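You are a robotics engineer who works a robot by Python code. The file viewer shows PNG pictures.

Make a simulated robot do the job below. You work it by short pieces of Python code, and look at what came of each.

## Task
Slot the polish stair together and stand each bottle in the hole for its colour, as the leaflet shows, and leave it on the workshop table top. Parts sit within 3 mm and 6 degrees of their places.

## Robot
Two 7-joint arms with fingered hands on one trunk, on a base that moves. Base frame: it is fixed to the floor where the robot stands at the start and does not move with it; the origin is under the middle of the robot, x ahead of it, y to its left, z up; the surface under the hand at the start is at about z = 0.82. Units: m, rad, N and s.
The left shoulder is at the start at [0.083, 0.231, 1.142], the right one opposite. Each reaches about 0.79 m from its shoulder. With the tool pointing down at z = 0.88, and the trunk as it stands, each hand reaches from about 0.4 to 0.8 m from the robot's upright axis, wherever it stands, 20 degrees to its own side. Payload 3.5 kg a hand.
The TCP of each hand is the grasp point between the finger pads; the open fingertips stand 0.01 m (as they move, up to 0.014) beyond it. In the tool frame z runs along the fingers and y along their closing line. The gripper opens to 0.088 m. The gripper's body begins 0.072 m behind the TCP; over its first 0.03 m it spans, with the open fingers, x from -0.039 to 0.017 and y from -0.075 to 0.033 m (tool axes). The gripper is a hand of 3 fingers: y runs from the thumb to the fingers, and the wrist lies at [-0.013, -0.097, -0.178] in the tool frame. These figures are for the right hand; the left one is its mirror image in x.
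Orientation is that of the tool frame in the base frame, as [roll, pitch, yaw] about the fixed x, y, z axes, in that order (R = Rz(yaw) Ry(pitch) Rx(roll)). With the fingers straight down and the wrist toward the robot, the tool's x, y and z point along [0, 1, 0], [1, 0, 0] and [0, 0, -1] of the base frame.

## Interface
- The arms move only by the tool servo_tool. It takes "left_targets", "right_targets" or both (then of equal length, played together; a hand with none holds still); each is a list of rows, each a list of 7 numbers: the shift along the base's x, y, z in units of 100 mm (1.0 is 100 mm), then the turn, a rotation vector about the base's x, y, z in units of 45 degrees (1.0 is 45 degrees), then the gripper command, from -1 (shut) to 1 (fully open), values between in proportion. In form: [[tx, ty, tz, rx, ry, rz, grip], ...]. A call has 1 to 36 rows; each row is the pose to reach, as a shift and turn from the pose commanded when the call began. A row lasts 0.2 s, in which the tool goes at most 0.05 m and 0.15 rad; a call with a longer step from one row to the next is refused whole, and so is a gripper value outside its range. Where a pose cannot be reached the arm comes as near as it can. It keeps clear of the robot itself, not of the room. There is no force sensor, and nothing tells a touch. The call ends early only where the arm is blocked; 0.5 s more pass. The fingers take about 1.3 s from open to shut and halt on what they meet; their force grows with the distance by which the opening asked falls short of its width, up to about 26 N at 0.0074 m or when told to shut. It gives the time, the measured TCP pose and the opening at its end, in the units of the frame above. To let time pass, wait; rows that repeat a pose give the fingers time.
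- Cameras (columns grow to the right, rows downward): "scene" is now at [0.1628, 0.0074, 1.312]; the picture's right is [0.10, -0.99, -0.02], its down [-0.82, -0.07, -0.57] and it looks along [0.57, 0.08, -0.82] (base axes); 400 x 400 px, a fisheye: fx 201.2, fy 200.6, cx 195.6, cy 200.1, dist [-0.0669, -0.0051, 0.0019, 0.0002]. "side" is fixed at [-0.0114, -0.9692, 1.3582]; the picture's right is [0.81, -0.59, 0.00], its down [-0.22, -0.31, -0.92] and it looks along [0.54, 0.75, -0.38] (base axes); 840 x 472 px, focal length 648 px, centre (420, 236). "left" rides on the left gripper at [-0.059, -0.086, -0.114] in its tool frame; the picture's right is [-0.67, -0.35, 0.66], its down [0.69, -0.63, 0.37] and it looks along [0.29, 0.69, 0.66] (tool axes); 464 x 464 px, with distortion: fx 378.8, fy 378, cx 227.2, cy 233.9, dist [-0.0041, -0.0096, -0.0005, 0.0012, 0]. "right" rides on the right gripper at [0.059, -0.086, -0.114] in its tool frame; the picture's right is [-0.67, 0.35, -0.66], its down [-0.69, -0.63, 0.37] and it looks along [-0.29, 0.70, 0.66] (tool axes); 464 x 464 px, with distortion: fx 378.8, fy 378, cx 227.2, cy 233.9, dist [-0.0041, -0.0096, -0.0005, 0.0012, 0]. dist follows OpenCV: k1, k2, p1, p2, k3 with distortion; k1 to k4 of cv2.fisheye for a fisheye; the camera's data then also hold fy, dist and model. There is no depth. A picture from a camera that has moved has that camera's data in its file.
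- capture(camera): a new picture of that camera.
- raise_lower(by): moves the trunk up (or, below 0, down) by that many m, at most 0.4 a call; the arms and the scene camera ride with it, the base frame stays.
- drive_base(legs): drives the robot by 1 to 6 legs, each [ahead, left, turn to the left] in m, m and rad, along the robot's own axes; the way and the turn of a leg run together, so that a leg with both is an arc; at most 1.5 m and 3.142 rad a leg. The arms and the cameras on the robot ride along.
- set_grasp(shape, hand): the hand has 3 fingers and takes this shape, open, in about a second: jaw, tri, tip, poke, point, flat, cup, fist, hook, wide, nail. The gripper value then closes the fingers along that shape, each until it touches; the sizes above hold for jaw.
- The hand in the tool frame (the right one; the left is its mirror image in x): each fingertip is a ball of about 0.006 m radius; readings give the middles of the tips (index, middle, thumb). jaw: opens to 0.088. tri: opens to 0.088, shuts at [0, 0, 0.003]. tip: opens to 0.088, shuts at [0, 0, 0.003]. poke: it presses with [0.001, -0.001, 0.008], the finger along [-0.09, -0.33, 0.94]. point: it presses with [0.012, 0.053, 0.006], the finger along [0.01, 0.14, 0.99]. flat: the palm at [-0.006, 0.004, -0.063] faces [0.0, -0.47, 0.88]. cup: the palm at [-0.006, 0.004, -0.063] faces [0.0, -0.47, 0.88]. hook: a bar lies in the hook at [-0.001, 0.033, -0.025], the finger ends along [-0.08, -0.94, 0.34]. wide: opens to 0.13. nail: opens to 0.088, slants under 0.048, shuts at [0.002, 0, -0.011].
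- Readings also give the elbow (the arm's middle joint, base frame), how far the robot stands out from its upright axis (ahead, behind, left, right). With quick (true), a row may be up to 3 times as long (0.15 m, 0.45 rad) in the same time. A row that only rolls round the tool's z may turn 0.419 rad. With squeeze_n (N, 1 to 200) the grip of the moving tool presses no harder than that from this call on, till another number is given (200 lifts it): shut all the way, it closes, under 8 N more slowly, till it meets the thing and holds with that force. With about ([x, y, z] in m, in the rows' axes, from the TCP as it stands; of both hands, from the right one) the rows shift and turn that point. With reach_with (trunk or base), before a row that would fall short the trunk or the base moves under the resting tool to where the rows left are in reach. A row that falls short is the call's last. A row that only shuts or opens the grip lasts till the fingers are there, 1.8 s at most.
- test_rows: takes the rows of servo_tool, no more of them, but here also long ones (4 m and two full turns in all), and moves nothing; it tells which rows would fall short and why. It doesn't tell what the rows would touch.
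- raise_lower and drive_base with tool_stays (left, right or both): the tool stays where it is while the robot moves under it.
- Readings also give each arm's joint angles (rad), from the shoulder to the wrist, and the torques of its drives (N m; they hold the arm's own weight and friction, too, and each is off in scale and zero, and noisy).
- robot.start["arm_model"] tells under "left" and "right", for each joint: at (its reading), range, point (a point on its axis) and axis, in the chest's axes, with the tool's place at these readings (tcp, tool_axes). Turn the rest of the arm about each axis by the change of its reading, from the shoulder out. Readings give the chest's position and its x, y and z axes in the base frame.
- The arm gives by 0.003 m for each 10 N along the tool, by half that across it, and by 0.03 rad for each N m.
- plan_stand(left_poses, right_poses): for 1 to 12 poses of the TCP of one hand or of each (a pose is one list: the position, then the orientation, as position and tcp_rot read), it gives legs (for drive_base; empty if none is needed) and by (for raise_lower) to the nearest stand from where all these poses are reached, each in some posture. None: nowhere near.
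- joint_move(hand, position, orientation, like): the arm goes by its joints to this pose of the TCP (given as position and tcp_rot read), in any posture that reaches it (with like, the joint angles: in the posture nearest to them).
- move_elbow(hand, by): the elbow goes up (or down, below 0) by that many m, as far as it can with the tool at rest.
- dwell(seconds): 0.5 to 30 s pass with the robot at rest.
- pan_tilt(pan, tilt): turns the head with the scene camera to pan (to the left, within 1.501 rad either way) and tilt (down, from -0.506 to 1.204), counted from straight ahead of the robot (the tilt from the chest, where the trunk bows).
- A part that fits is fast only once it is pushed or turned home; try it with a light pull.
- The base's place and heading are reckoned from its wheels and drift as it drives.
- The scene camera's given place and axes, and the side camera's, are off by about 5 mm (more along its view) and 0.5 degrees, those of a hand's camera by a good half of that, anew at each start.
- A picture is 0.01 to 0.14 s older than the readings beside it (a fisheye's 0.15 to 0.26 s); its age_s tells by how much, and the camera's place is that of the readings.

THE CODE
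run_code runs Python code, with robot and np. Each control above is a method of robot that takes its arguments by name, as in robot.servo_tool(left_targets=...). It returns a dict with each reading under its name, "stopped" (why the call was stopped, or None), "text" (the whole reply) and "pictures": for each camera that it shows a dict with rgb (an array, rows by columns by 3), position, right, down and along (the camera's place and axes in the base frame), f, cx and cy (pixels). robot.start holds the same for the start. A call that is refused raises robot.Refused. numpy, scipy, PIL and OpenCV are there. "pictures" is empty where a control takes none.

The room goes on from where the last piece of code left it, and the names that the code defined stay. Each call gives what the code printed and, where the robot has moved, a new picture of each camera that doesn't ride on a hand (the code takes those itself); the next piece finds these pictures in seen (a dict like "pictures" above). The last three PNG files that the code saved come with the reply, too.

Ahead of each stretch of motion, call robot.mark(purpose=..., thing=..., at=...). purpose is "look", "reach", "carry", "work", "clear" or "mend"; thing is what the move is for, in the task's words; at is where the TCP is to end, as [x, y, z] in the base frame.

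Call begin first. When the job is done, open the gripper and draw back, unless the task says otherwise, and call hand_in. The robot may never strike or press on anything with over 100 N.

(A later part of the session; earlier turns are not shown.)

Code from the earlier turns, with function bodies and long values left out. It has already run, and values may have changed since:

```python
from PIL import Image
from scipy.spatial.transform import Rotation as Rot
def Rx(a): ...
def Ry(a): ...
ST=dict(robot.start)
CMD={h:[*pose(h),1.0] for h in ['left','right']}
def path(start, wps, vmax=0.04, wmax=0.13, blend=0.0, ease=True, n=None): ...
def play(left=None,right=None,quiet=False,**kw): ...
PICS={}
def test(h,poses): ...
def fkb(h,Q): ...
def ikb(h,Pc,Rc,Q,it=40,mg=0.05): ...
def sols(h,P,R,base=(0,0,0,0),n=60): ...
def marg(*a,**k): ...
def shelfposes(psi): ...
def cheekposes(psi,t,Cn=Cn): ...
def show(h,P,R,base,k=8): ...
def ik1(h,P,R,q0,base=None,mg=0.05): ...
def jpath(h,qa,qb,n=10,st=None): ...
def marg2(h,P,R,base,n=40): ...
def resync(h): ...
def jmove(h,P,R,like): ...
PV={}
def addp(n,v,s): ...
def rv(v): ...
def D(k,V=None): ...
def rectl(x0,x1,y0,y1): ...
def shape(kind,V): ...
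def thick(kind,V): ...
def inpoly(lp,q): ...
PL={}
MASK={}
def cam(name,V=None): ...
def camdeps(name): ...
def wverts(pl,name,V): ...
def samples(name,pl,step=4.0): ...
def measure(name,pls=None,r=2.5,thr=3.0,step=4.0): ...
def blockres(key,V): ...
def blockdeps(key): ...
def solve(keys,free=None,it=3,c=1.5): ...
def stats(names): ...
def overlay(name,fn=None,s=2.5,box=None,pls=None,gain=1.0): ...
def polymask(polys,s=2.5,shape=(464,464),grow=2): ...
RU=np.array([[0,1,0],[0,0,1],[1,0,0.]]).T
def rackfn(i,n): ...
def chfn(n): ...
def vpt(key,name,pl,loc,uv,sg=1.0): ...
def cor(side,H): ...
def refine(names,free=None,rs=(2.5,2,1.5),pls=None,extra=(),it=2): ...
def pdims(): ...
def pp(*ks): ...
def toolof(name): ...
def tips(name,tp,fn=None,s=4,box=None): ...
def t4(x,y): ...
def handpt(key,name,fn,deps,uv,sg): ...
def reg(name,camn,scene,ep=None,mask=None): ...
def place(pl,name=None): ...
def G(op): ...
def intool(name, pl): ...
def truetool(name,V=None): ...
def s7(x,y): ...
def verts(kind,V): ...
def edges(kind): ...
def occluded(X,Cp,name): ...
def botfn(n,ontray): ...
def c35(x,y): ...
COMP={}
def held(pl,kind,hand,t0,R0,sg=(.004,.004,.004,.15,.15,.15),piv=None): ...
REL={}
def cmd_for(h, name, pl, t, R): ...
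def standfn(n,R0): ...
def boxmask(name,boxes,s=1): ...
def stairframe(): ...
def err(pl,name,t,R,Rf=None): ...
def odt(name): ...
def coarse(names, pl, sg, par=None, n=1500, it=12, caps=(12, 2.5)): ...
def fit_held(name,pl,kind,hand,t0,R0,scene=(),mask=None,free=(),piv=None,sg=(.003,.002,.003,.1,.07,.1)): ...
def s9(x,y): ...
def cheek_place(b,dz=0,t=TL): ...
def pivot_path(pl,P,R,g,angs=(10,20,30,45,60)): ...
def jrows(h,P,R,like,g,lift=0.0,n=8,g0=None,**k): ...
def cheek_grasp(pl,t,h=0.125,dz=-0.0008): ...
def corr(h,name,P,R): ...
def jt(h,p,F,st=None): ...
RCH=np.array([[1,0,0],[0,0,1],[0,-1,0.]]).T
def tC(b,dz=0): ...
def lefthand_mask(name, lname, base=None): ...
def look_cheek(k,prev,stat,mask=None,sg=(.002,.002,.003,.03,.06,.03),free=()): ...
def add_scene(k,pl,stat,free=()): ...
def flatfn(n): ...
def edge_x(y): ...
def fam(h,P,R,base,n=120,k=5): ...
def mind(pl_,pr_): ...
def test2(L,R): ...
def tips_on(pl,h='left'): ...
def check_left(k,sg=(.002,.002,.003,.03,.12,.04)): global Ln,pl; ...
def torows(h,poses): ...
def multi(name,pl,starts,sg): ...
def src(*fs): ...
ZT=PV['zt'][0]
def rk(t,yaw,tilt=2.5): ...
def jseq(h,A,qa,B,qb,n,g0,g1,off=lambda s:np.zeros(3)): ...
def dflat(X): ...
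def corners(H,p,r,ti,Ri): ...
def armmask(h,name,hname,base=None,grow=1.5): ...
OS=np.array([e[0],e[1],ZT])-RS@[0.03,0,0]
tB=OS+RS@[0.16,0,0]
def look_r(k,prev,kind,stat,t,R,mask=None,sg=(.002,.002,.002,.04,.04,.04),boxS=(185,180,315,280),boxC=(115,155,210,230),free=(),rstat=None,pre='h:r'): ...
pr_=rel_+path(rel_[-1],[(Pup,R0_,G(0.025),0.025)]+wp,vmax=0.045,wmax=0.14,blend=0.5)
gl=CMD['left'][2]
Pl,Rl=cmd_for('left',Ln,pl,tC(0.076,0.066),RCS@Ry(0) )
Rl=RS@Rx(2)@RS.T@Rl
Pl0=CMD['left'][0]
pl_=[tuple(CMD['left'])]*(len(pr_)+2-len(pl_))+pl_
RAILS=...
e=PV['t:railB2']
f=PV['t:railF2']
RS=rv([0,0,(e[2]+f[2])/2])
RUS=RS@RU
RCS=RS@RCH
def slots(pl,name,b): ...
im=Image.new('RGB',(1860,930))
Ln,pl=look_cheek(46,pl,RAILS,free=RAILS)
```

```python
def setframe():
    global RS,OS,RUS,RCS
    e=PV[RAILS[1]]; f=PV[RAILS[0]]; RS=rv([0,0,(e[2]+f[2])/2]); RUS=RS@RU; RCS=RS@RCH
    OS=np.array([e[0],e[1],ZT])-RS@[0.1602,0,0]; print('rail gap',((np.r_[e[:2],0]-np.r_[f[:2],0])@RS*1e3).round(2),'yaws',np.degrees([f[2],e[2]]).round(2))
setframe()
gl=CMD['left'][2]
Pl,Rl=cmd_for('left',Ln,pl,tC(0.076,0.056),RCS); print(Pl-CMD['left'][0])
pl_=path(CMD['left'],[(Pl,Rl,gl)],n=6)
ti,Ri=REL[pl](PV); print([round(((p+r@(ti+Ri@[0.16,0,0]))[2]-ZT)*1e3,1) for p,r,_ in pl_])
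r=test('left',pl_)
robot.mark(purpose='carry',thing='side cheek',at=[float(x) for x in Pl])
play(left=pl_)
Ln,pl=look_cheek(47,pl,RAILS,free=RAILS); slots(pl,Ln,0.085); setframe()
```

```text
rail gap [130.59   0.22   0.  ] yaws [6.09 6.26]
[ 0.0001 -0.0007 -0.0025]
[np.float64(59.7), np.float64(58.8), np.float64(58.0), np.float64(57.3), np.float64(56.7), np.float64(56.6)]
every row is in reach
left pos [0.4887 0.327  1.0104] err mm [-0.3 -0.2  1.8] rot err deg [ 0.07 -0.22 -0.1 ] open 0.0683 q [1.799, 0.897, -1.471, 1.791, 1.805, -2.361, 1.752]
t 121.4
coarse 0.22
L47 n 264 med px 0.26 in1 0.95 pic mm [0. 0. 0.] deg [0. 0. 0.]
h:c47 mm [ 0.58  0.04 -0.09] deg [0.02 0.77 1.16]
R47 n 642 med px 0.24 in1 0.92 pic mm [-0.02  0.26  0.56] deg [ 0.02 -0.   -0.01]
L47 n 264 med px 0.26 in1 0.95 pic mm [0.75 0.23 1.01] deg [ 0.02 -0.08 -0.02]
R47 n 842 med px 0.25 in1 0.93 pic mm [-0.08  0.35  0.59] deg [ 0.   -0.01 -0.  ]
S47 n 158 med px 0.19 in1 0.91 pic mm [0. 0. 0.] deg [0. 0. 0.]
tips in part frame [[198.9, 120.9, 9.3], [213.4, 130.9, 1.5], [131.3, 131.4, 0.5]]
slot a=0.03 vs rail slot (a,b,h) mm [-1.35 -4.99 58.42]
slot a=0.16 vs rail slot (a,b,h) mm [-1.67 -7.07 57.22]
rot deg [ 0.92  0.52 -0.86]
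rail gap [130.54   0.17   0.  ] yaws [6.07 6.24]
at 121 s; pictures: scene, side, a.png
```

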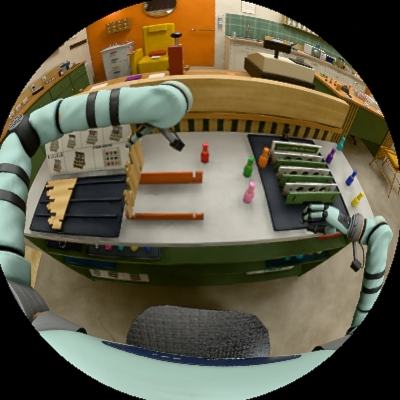

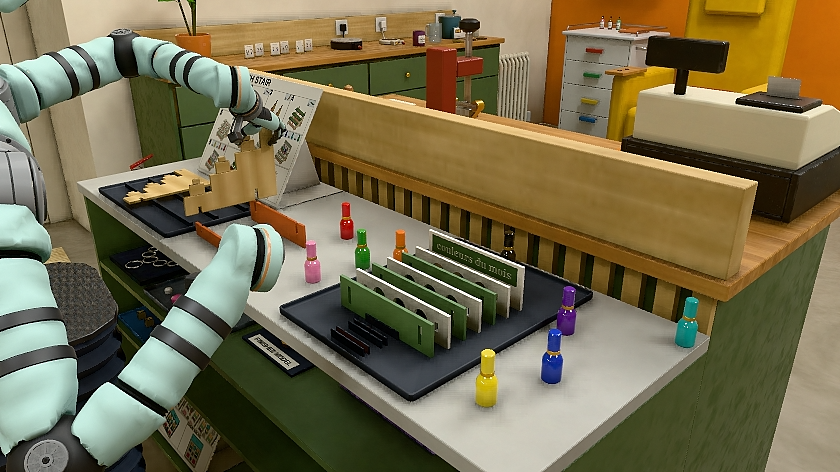

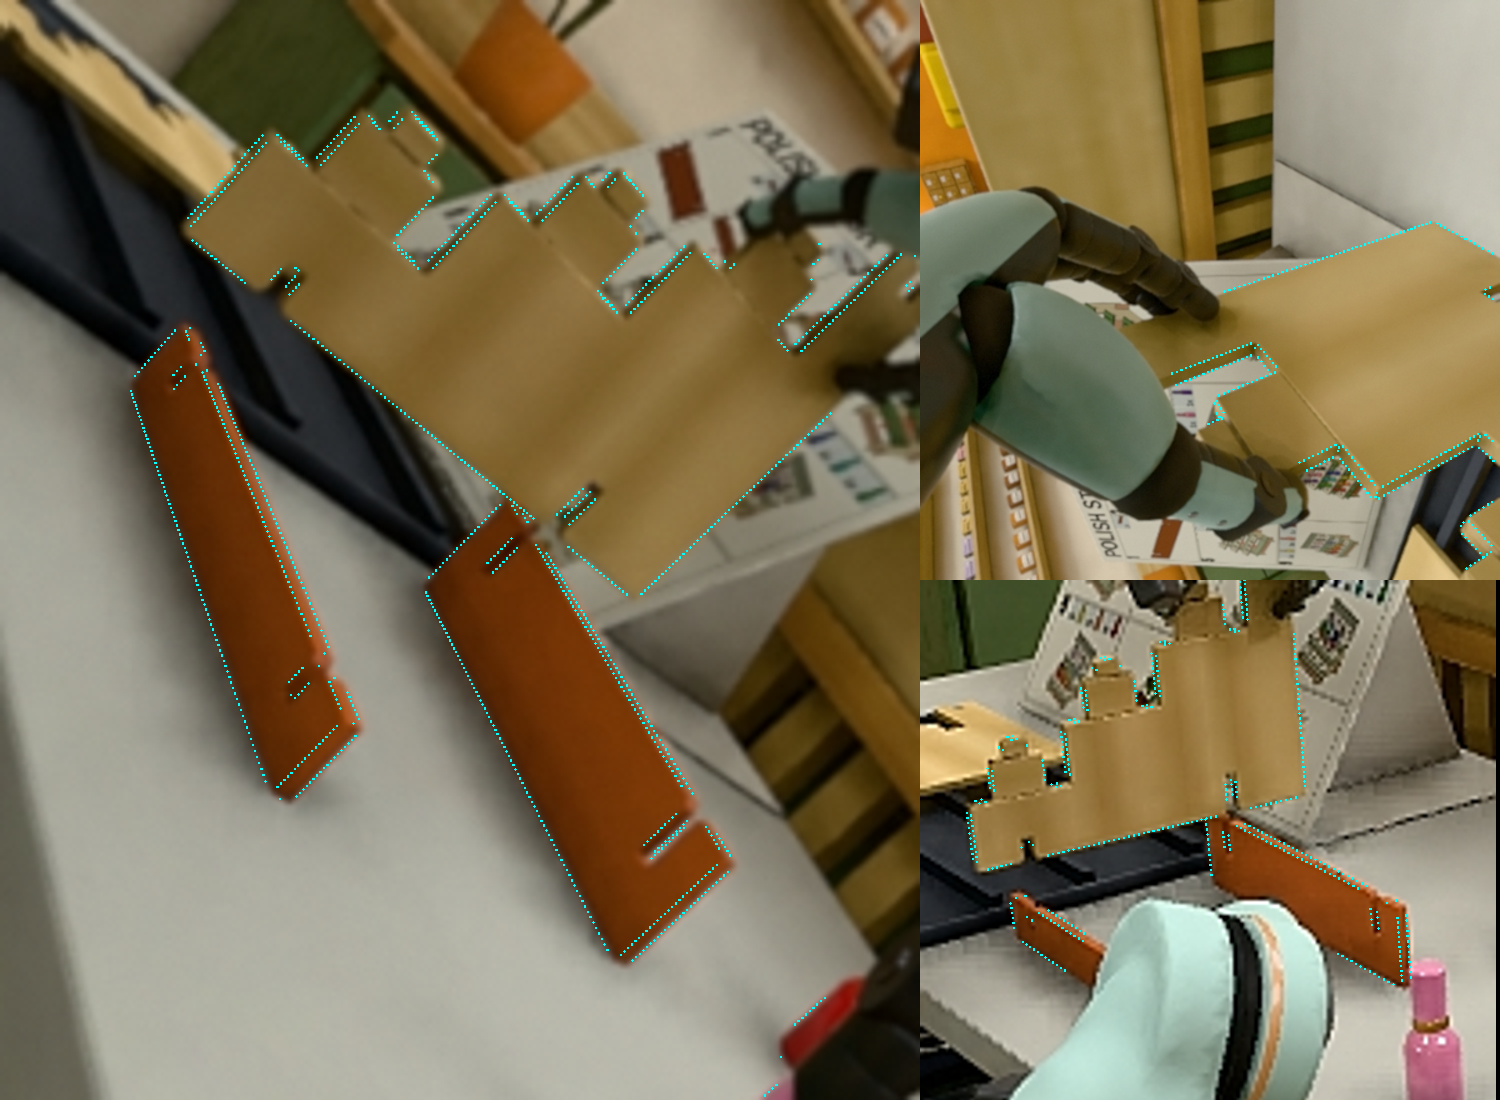

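```python
Pl,Rl=cmd_for('left',Ln,pl,tC(0.076,0.0525),RCS); print((Pl-CMD['left'][0])@RS)
robot.mark(purpose='carry',thing='side cheek',at=[float(x) for x in Pl])
play(left=path(CMD['left'],[(Pl,Rl,gl)],n=3))
Ln,pl=look_cheek(48,pl,RAILS,free=RAILS); slots(pl,Ln,0.085); setframe(); add_scene(48,pl,RAILS)
```

```text
[ 0.0005  0.0003 -0.0045]
left pos [0.4886 0.3278 1.0032] err mm [-0.8  0.3 -0.9] rot err deg [ 0.26 -0.01 -0.06] open 0.0681 q [1.792, 0.894, -1.477, 1.787, 1.796, -2.353, 1.775]
t 122.3
coarse 0.2
L48 n 263 med px 0.24 in1 0.96 pic mm [0. 0. 0.] deg [0. 0. 0.]
h:c48 mm [-0.13 -0.09  0.04] deg [0.05 0.4  0.27]
R48 n 643 med px 0.24 in1 0.93 pic mm [0.03 0.26 0.68] deg [ 0.02 -0.   -0.01]
L48 n 265 med px 0.25 in1 0.96 pic mm [1.21 0.94 1.31] deg [ 0.01 -0.13 -0.09]
R48 n 841 med px 0.26 in1 0.95 pic mm [-0.17  0.38  0.63] deg [ 0.   -0.04  0.01]
S48 n 158 med px 0.21 in1 0.92 pic mm [0. 0. 0.] deg [0. 0. 0.]
tips in part frame [[199.0, 121.2, 9.2], [213.5, 131.2, 1.3], [130.7, 131.9, -0.7]]
slot a=0.03 vs rail slot (a,b,h) mm [-0.12 -8.17 52.51]
slot a=0.16 vs rail slot (a,b,h) mm [-0.56 -8.5  52.03]
rot deg [0.59 0.21 0.  ]
rail gap [130.69   0.32   0.  ] yaws [6.08 6.25]
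C48 n 86 med px 0.42 in1 0.90 pic mm [ 0.28 -0.22 -0.05] deg [-0.03 -0.04 -0.02]
at 122 s; pictures: scene, side, a.png, b.png
```

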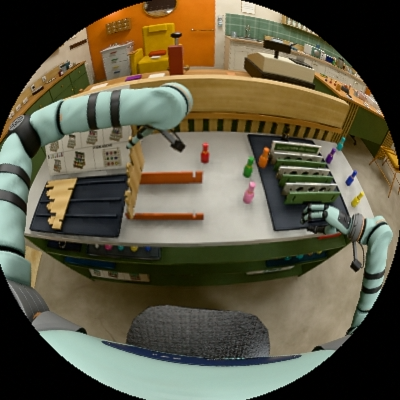

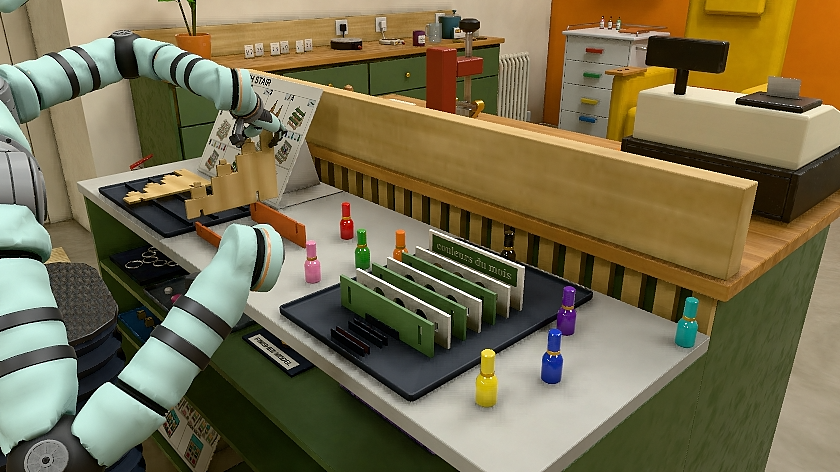

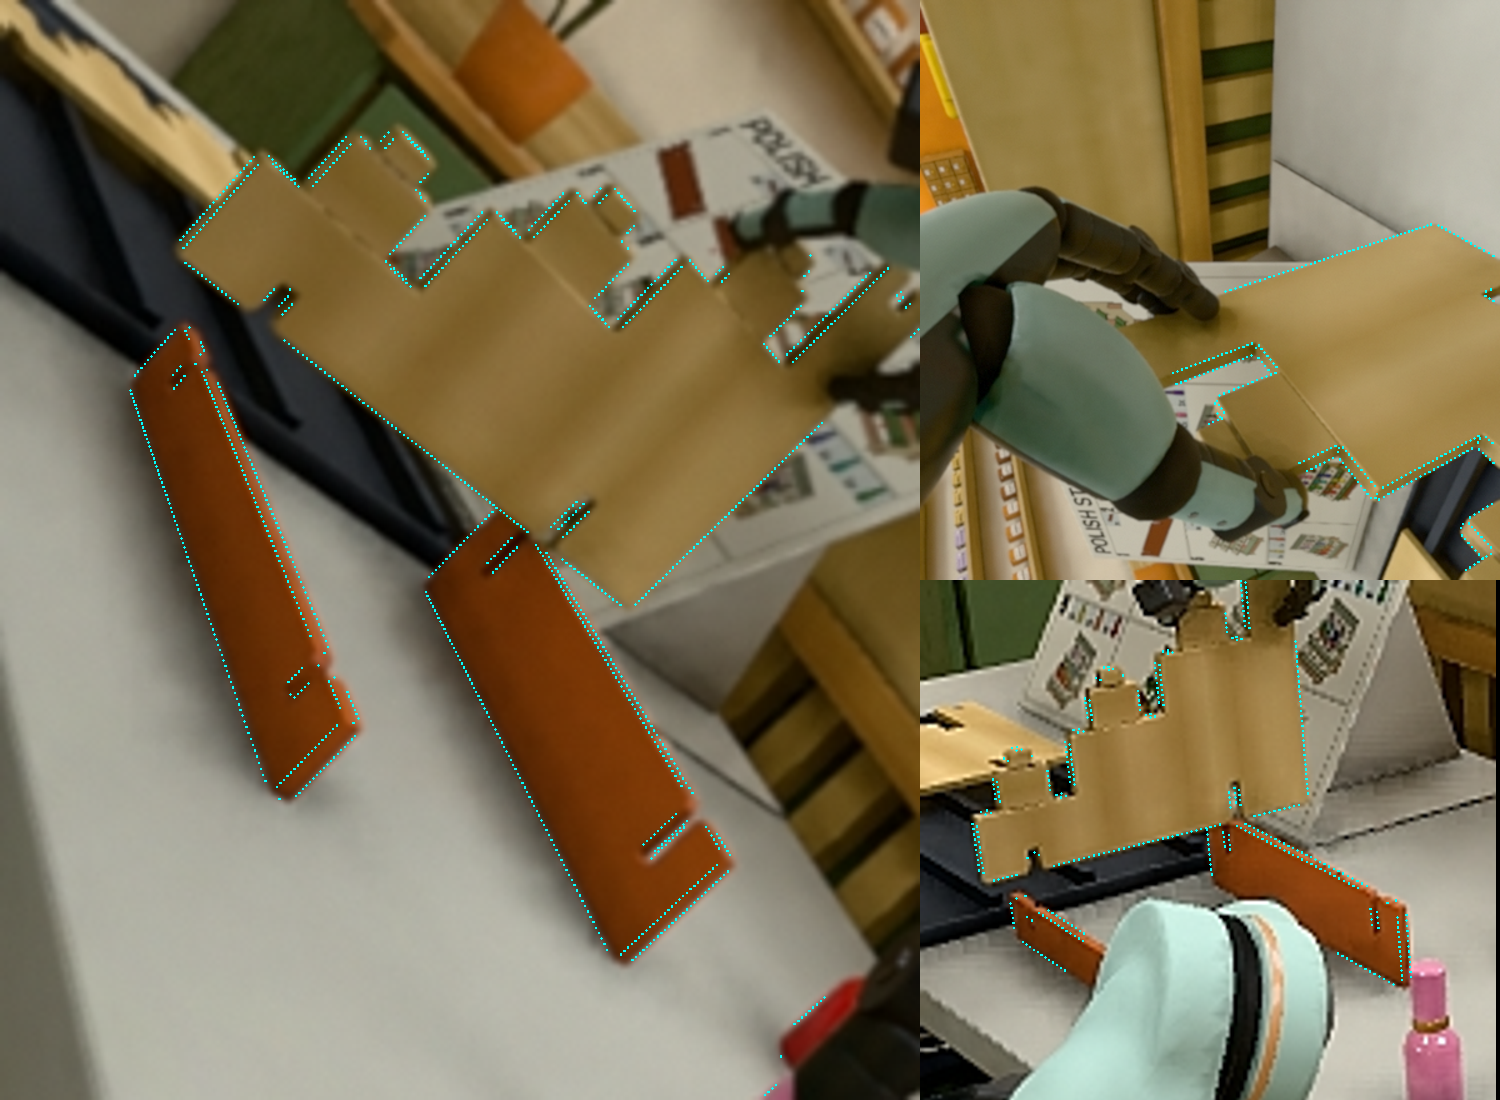

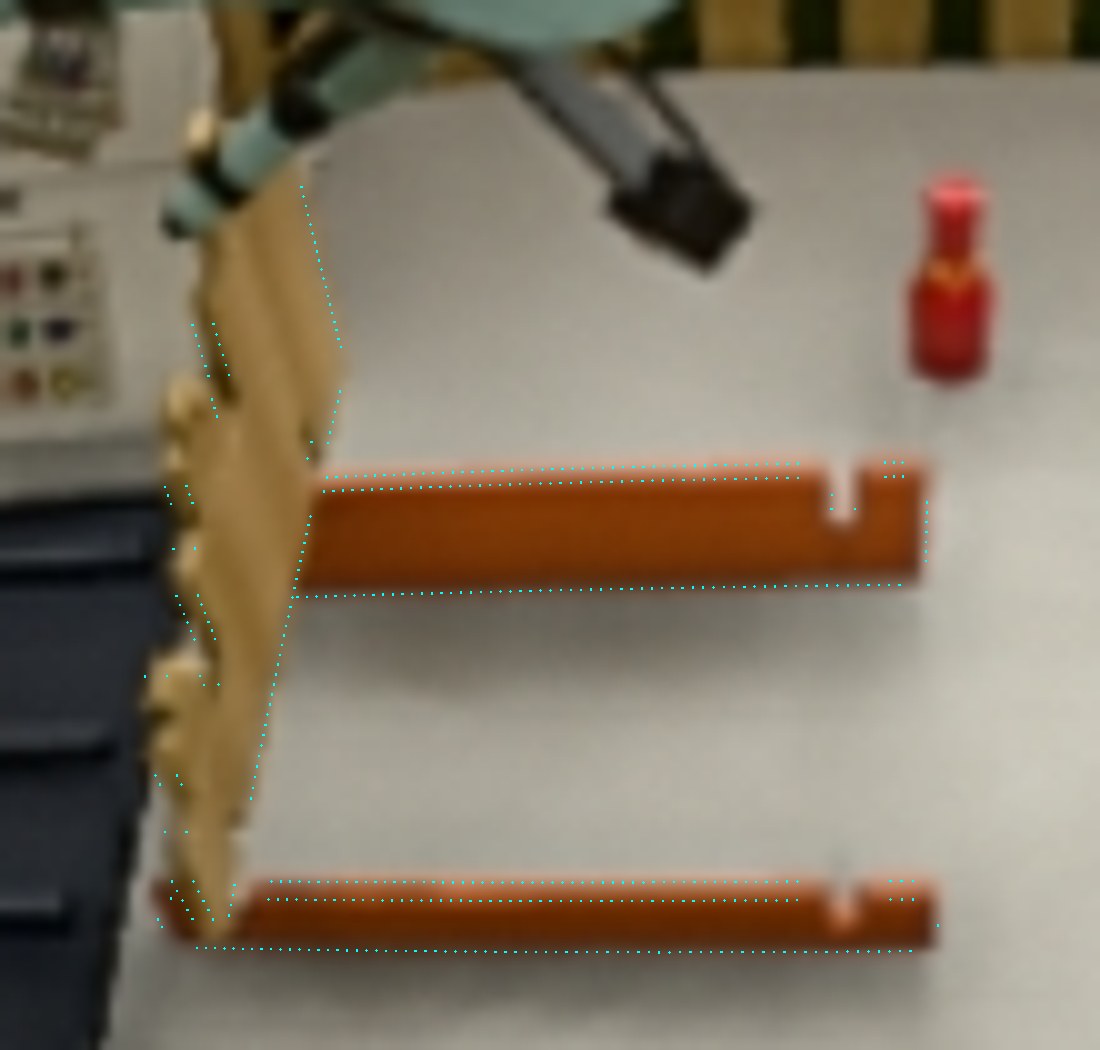

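```python
P0,R0_,gl=CMD['left']
dzs=[1.5,3,4.5,6,8,10.5,13.5,16.5,19.5,22,23.5]
pl_=[(P0+RS@[0.0004,0,-d*1e-3],R0_,gl) for d in dzs]
robot.mark(purpose='carry',thing='side cheek',at=[float(x) for x in pl_[-1][0]])
play(left=pl_)
Ln,pl=look_cheek(49,pl,RAILS,free=RAILS); slots(pl,Ln,0.085); setframe(); add_scene(49,pl,RAILS)
```

```text
left pos [0.4899 0.3276 0.9808] err mm [0.1 0.1 0.2] rot err deg [ 0.26 -0.01 -0.06] open 0.0669 q [1.73, 0.878, -1.466, 1.784, 1.735, -2.344, 1.782]
t 124.8
coarse 0.19
L49 n 263 med px 0.21 in1 0.96 pic mm [0. 0. 0.] deg [0. 0. 0.]
h:c49 mm [-0.41 -0.12  0.02] deg [-0.01  0.24 -0.95]
R49 n 626 med px 0.23 in1 0.92 pic mm [0.05 0.32 0.61] deg [ 0.01  0.   -0.02]
L49 n 263 med px 0.22 in1 0.96 pic mm [0.17 0.43 1.09] deg [-0.01 -0.04 -0.01]
R49 n 804 med px 0.24 in1 0.93 pic mm [0.05 0.35 0.47] deg [-0.01 -0.   -0.03]
S49 n 145 med px 0.26 in1 0.88 pic mm [0. 0. 0.] deg [0. 0. 0.]
tips in part frame [[198.4, 121.2, 9.9], [213.5, 129.8, 1.9], [130.9, 132.3, 0.3]]
slot a=0.03 vs rail slot (a,b,h) mm [ 2.24 -8.31 27.36]
slot a=0.16 vs rail slot (a,b,h) mm [ 1.62 -6.76 28.47]
rot deg [ 0.78 -0.49  0.6 ]
rail gap [130.92  -0.46   0.  ] yaws [6.17 6.38]
C49 n 85 med px 0.39 in1 0.85 pic mm [ 0.18 -0.36  0.01] deg [-0.05 -0.03 -0.03]
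at 125 s; pictures: scene, side, a.png, b.png
```

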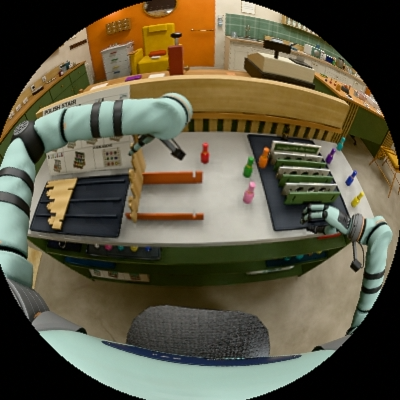

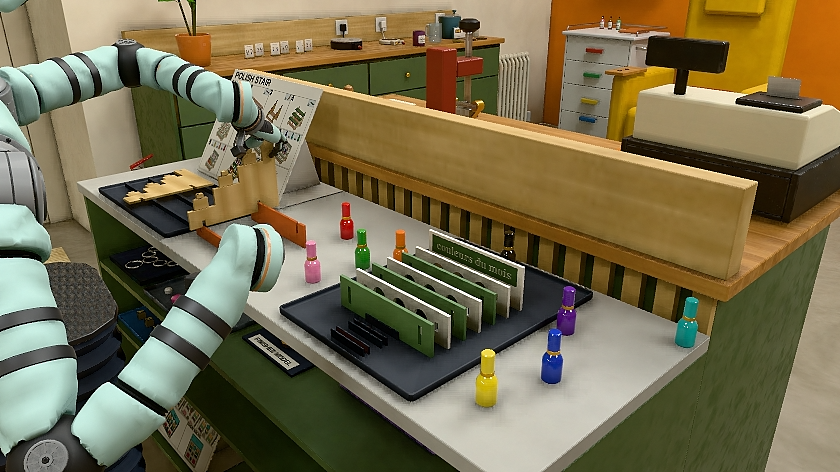

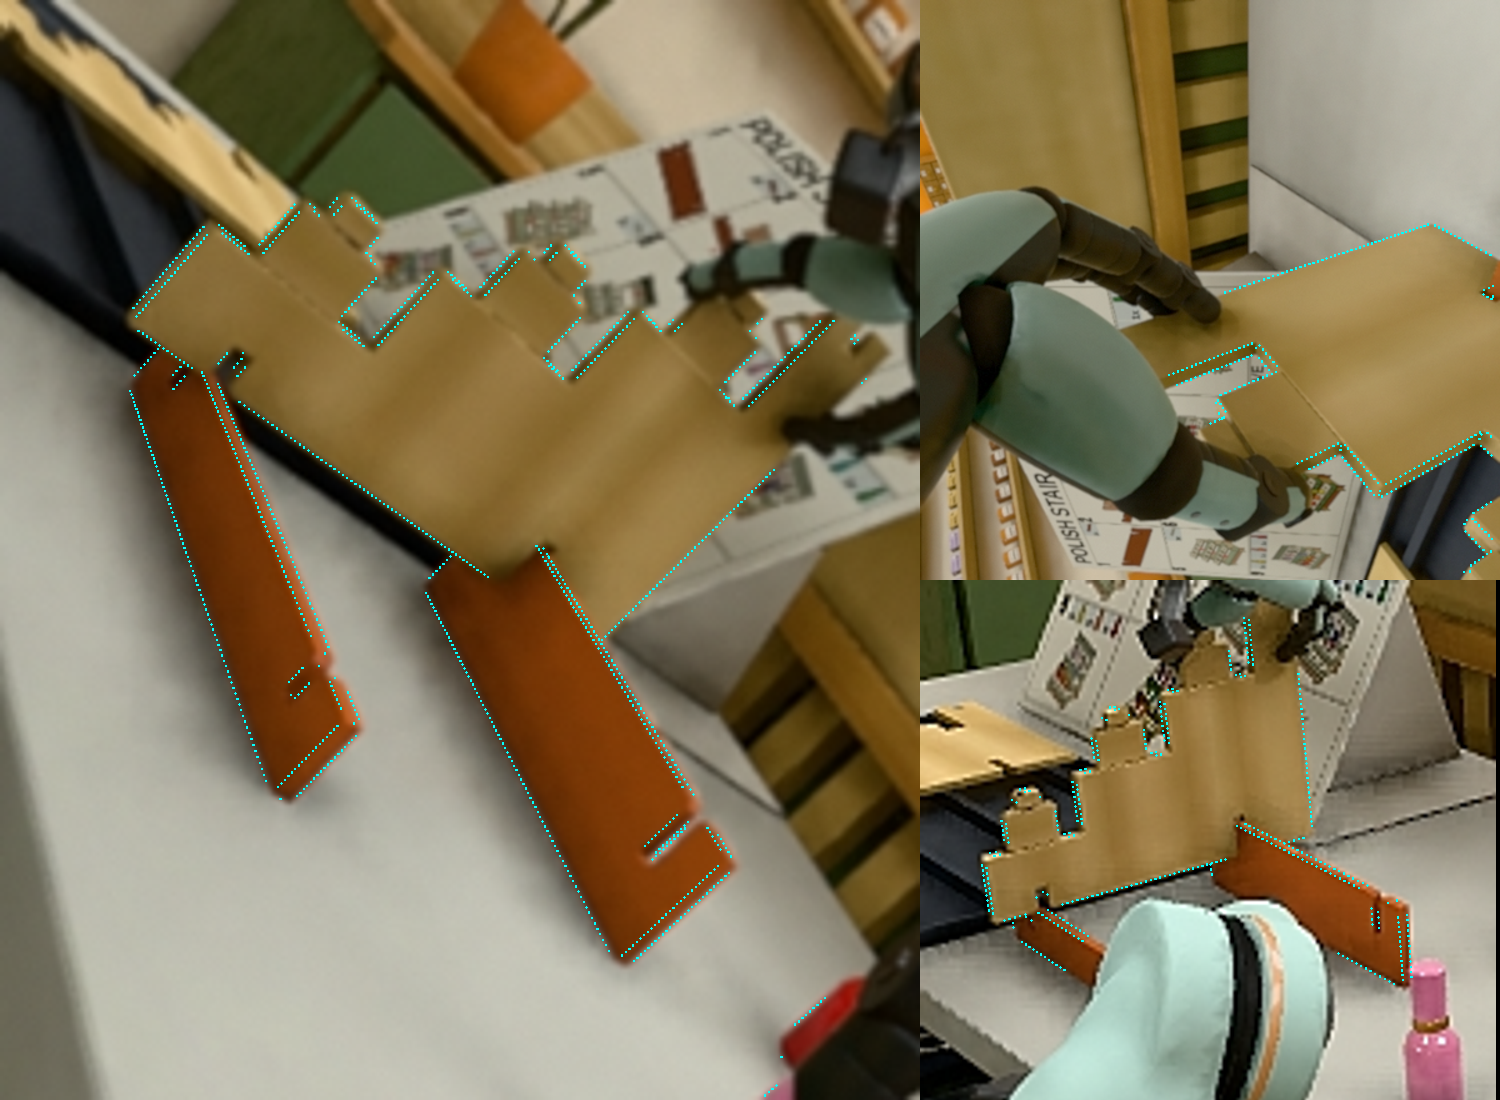

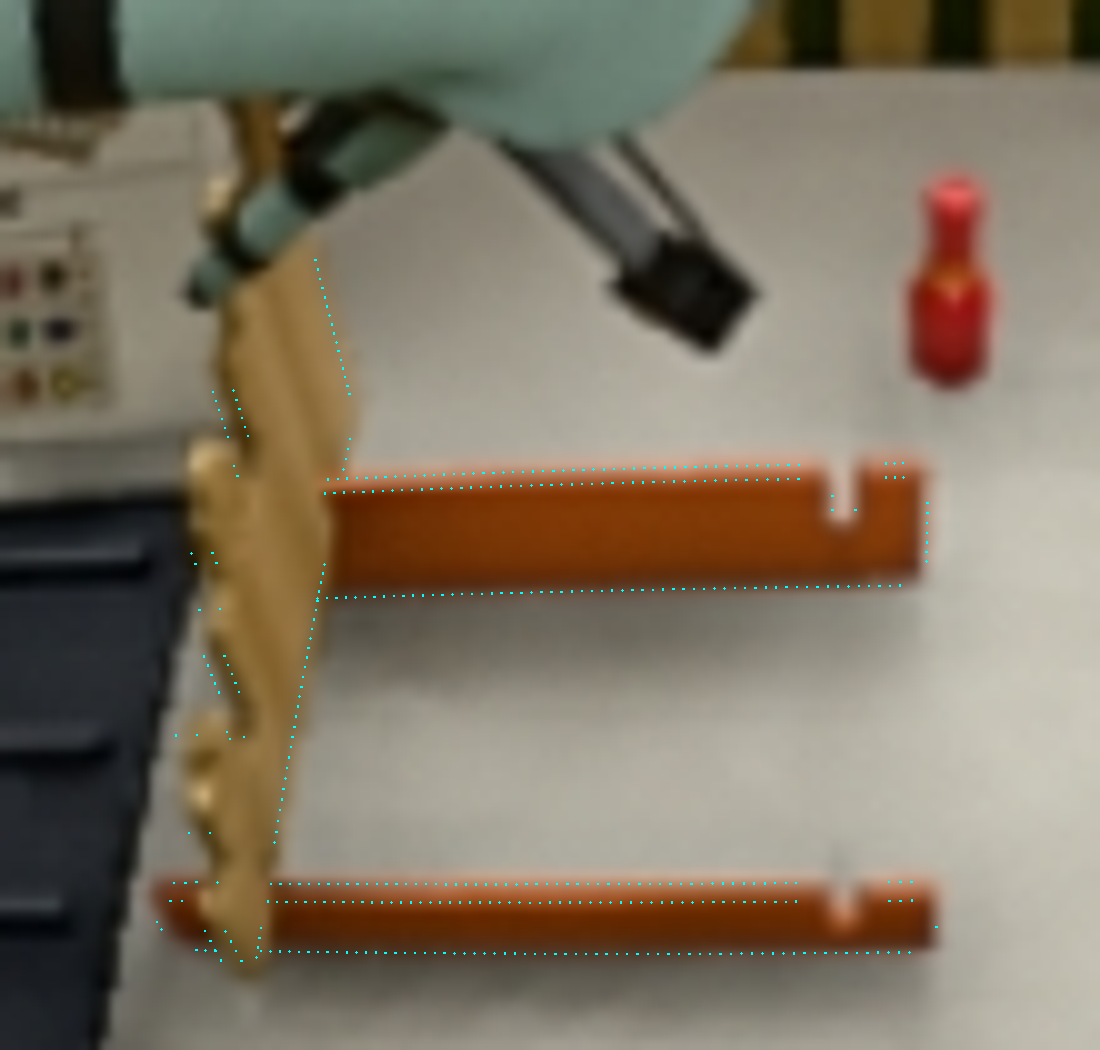

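```python
def joint4(k,pl,b,stat=None,free=None):
    L,Rn,Sn,Cn='L%d'%k,'R%d'%k,'S%d'%k,'C%d'%k; stat=stat or RAILS; free=RAILS if free is None else free
    reg(Cn,'scene',[pl]+stat); COMP[Cn]={'left':L}; MASK[Cn]=armmask('left',Cn,L)
    MASK[Sn]=armmask('left',Sn,L,armmask('right',Sn,Rn))
    refine([L,Rn,Sn,Cn],free=lambda n:n in(pl,'pic:'+L,'pic:'+Rn,'pic:'+Cn)+tuple(free),rs=(2.5,2,1.5)); tips_on(pl); o=slots(pl,L,b)
    return o
for k in (48,49): joint4(k,'h:c%d'%k,0.085); setframe()
im=Image.new('RGB',(1700,1000)); im.paste(overlay('C49',s=9,box=(115,130,175,230)),(0,0)); im.paste(overlay('R49',s=9,box=(25,70,155,180)),(545,0)); im.save('a.png')
im=Image.new('RGB',(1700,800)); im.paste(overlay('S49',s=10,box=(182,180,290,255)),(0,0)); im.paste(overlay('L49',s=6,box=(380,170,464,300),gain=1.3),(1090,0)); im.save('b.png')
```

```text
L48 n 264 med px 0.24 in1 0.96 pic mm [1.21 0.86 1.27] deg [ 0.02 -0.13 -0.1 ]
R48 n 840 med px 0.25 in1 0.94 pic mm [-0.12  0.39  0.65] deg [ 0.   -0.03 -0.  ]
S48 n 150 med px 0.21 in1 0.94 pic mm [0. 0. 0.] deg [0. 0. 0.]
C48 n 123 med px 0.32 in1 0.91 pic mm [ 0.13 -0.15 -0.14] deg [-0.03 -0.03 -0.01]
tips in part frame [[198.4, 121.2, 9.7], [213.3, 130.1, 1.7], [130.6, 131.6, 1.0]]
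slot a=0.03 vs rail slot (a,b,h) mm [-0.18 -8.32 52.54]
slot a=0.16 vs rail slot (a,b,h) mm [-0.71 -8.7  52.06]
rot deg [ 0.6   0.21 -0.09]
rail gap [130.76   0.42   0.  ] yaws [6.09 6.25]
L49 n 264 med px 0.21 in1 0.95 pic mm [0.05 0.19 0.56] deg [ 0.01 -0.07 -0.  ]
R49 n 807 med px 0.24 in1 0.93 pic mm [-0.01  0.4   0.48] deg [-0.02 -0.02 -0.03]
S49 n 133 med px 0.26 in1 0.87 pic mm [0. 0. 0.] deg [0. 0. 0.]
C49 n 118 med px 0.34 in1 0.88 pic mm [-0.17 -0.38 -0.19] deg [-0.05  0.02 -0.03]
tips in part frame [[198.4, 121.1, 9.9], [213.6, 129.8, 2.0], [130.9, 132.3, 0.3]]
slot a=0.03 vs rail slot (a,b,h) mm [ 1.87 -9.17 27.61]
slot a=0.16 vs rail slot (a,b,h) mm [ 0.95 -7.86 28.66]
rot deg [ 0.74 -0.46  0.67]
rail gap [131.2   -0.07   0.  ] yaws [6.19 6.39]
at 125 s; pictures: a.png, b.png
```

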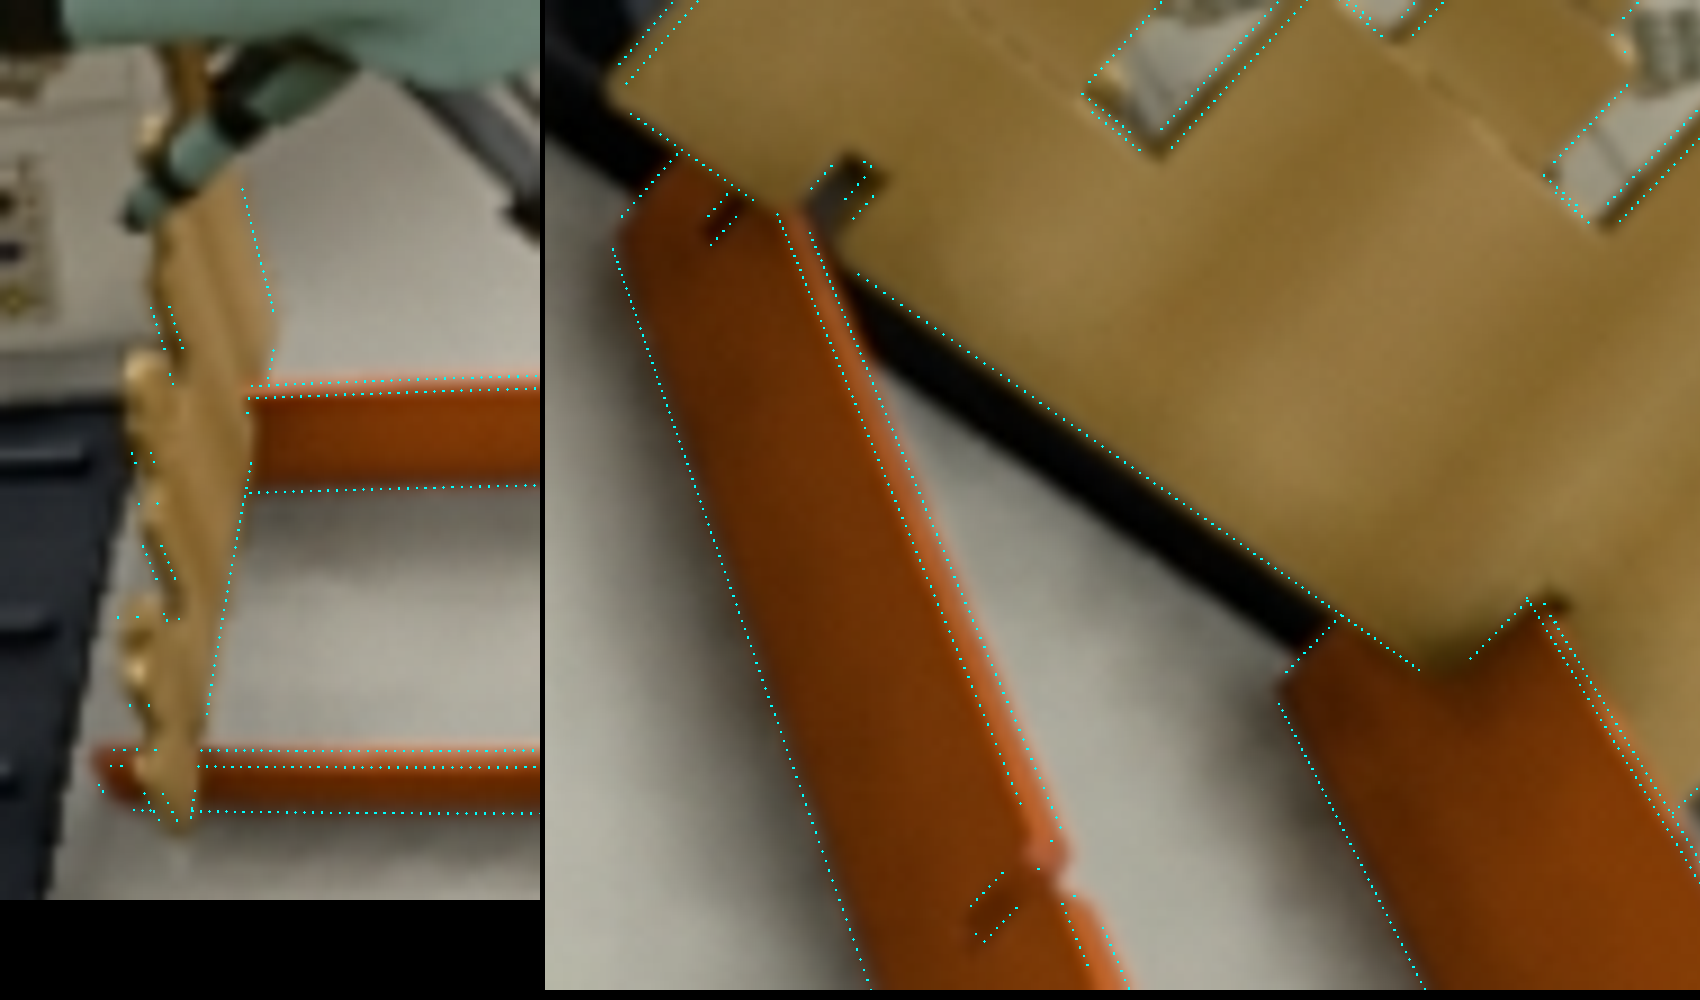

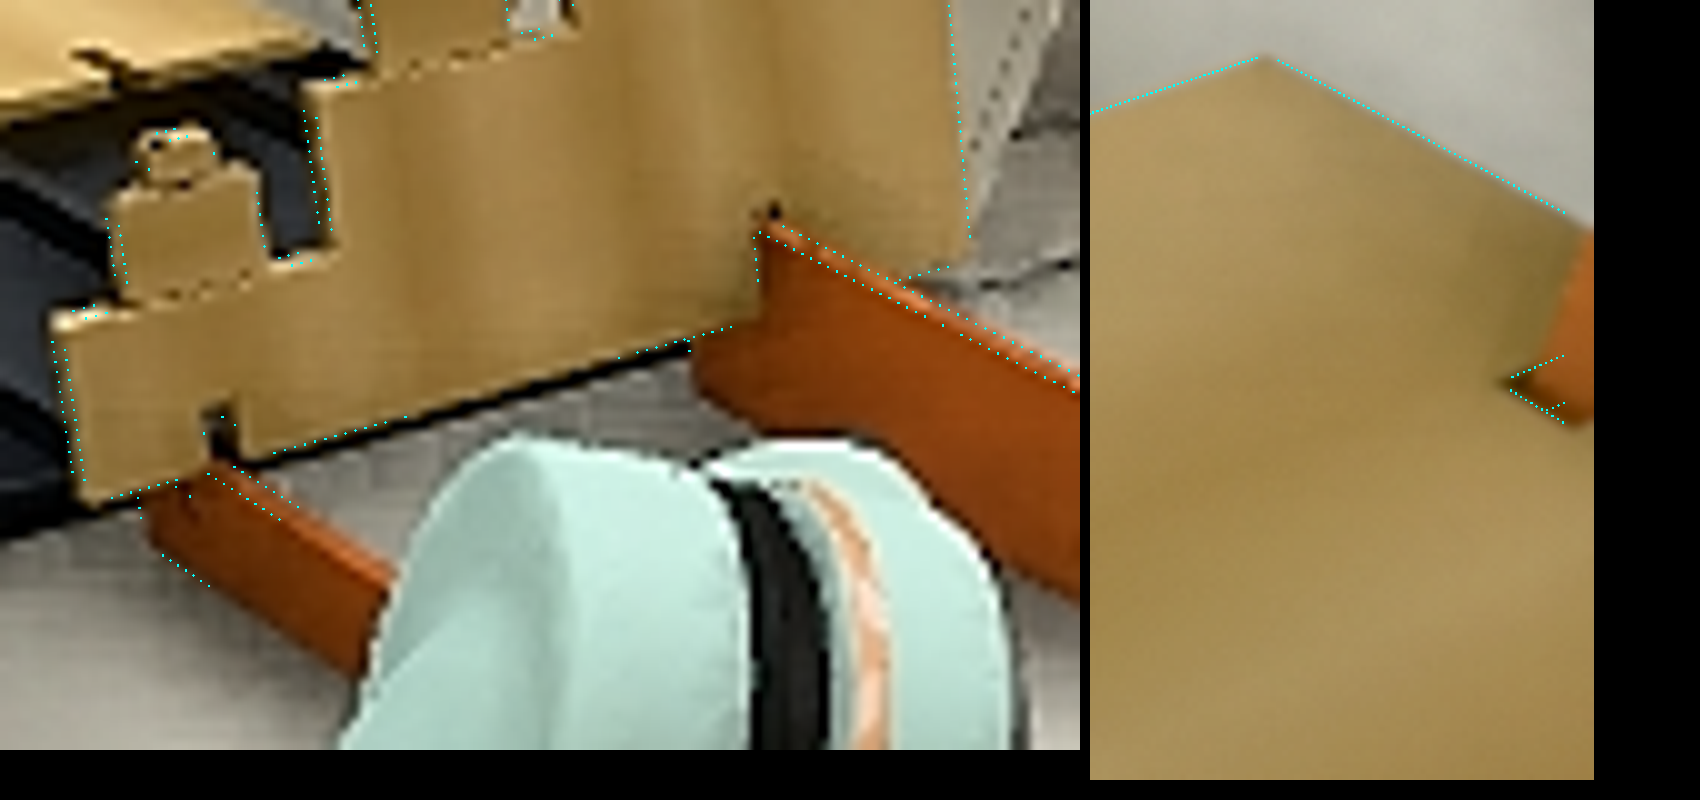

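```python
Pl,Rl=cmd_for('left',Ln,pl,tC(0.085,0.0288)-RS@[0.0003,0,0],RCS); print((Pl-CMD['left'][0])@RS)
robot.mark(purpose='carry',thing='side cheek',at=[float(x) for x in Pl])
play(left=path(CMD['left'],[(Pl,Rl,gl)],n=5))
def lk(k,b,stat=None,free=None,boxC=(115,130,175,230),boxR=(25,70,155,180),boxS=(182,180,290,255)):
    global Ln,pl
    stat=stat or RAILS; free=RAILS if free is None else free
    Ln,pl=look_cheek(k,pl,stat,free=free); o=joint4(k,pl,b,stat,free)
    im=Image.new('RGB',(1750,1500)); im.paste(overlay('C%d'%k,s=9,box=boxC),(0,0)); im.paste(overlay('R%d'%k,s=min(1170/(boxR[2]-boxR[0]),880/(boxR[3]-boxR[1])),box=boxR),(575,0)); im.paste(overlay('S%d'%k,s=min(1000/(boxS[2]-boxS[0]),600/(boxS[3]-boxS[1])),box=boxS),(0,900)); im.paste(overlay(Ln,s=1.29,gain=1.3),(1100,900)); im.save('a.png')
    return o
lk(50,0.085); setframe()
```

```text
[-0.0003  0.0095  0.0002]
left pos [0.4888 0.3374 0.9804] err mm [ 0.3  0.5 -0.4] rot err deg [-0.07 -0.01 -0.09] open 0.0669 q [1.71, 0.913, -1.445, 1.806, 1.712, -2.314, 1.744]
t 125.9
coarse 0.18
L50 n 265 med px 0.21 in1 0.95 pic mm [0. 0. 0.] deg [0. 0. 0.]
h:c50 mm [-0.1   0.04  0.18] deg [0.03 1.45 0.47]
R50 n 629 med px 0.26 in1 0.93 pic mm [-0.08  0.28  0.49] deg [ 0.   -0.01 -0.03]
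L50 n 265 med px 0.20 in1 0.95 pic mm [-0.35  0.01  0.76] deg [0.04 0.02 0.03]
R50 n 813 med px 0.24 in1 0.93 pic mm [-0.11  0.36  0.69] deg [ 0.01 -0.01 -0.  ]
S50 n 151 med px 0.22 in1 0.91 pic mm [0. 0. 0.] deg [0. 0. 0.]
tips in part frame [[198.4, 121.5, 9.9], [214.2, 130.6, 1.8], [130.8, 132.2, 0.5]]
L50 n 265 med px 0.20 in1 0.95 pic mm [-0.6  -0.39 -0.44] deg [ 0.02 -0.02  0.05]
R50 n 814 med px 0.26 in1 0.93 pic mm [-0.11  0.33  0.63] deg [ 0.   -0.02 -0.02]
S50 n 142 med px 0.25 in1 0.92 pic mm [0. 0. 0.] deg [0. 0. 0.]
C50 n 113 med px 0.60 in1 0.81 pic mm [-0.44 -0.4  -0.2 ] deg [-0.06  0.08  0.01]
tips in part frame [[198.4, 121.5, 9.9], [214.2, 130.6, 1.8], [130.8, 132.1, 0.5]]
slot a=0.03 vs rail slot (a,b,h) mm [-0.46  1.43 29.62]
slot a=0.16 vs rail slot (a,b,h) mm [-1.23  0.46 28.98]
rot deg [ 1.13  0.28 -0.42]
rail gap [130.87   0.29   0.  ] yaws [6.14 6.21]
at 126 s; pictures: scene, side, a.png
```

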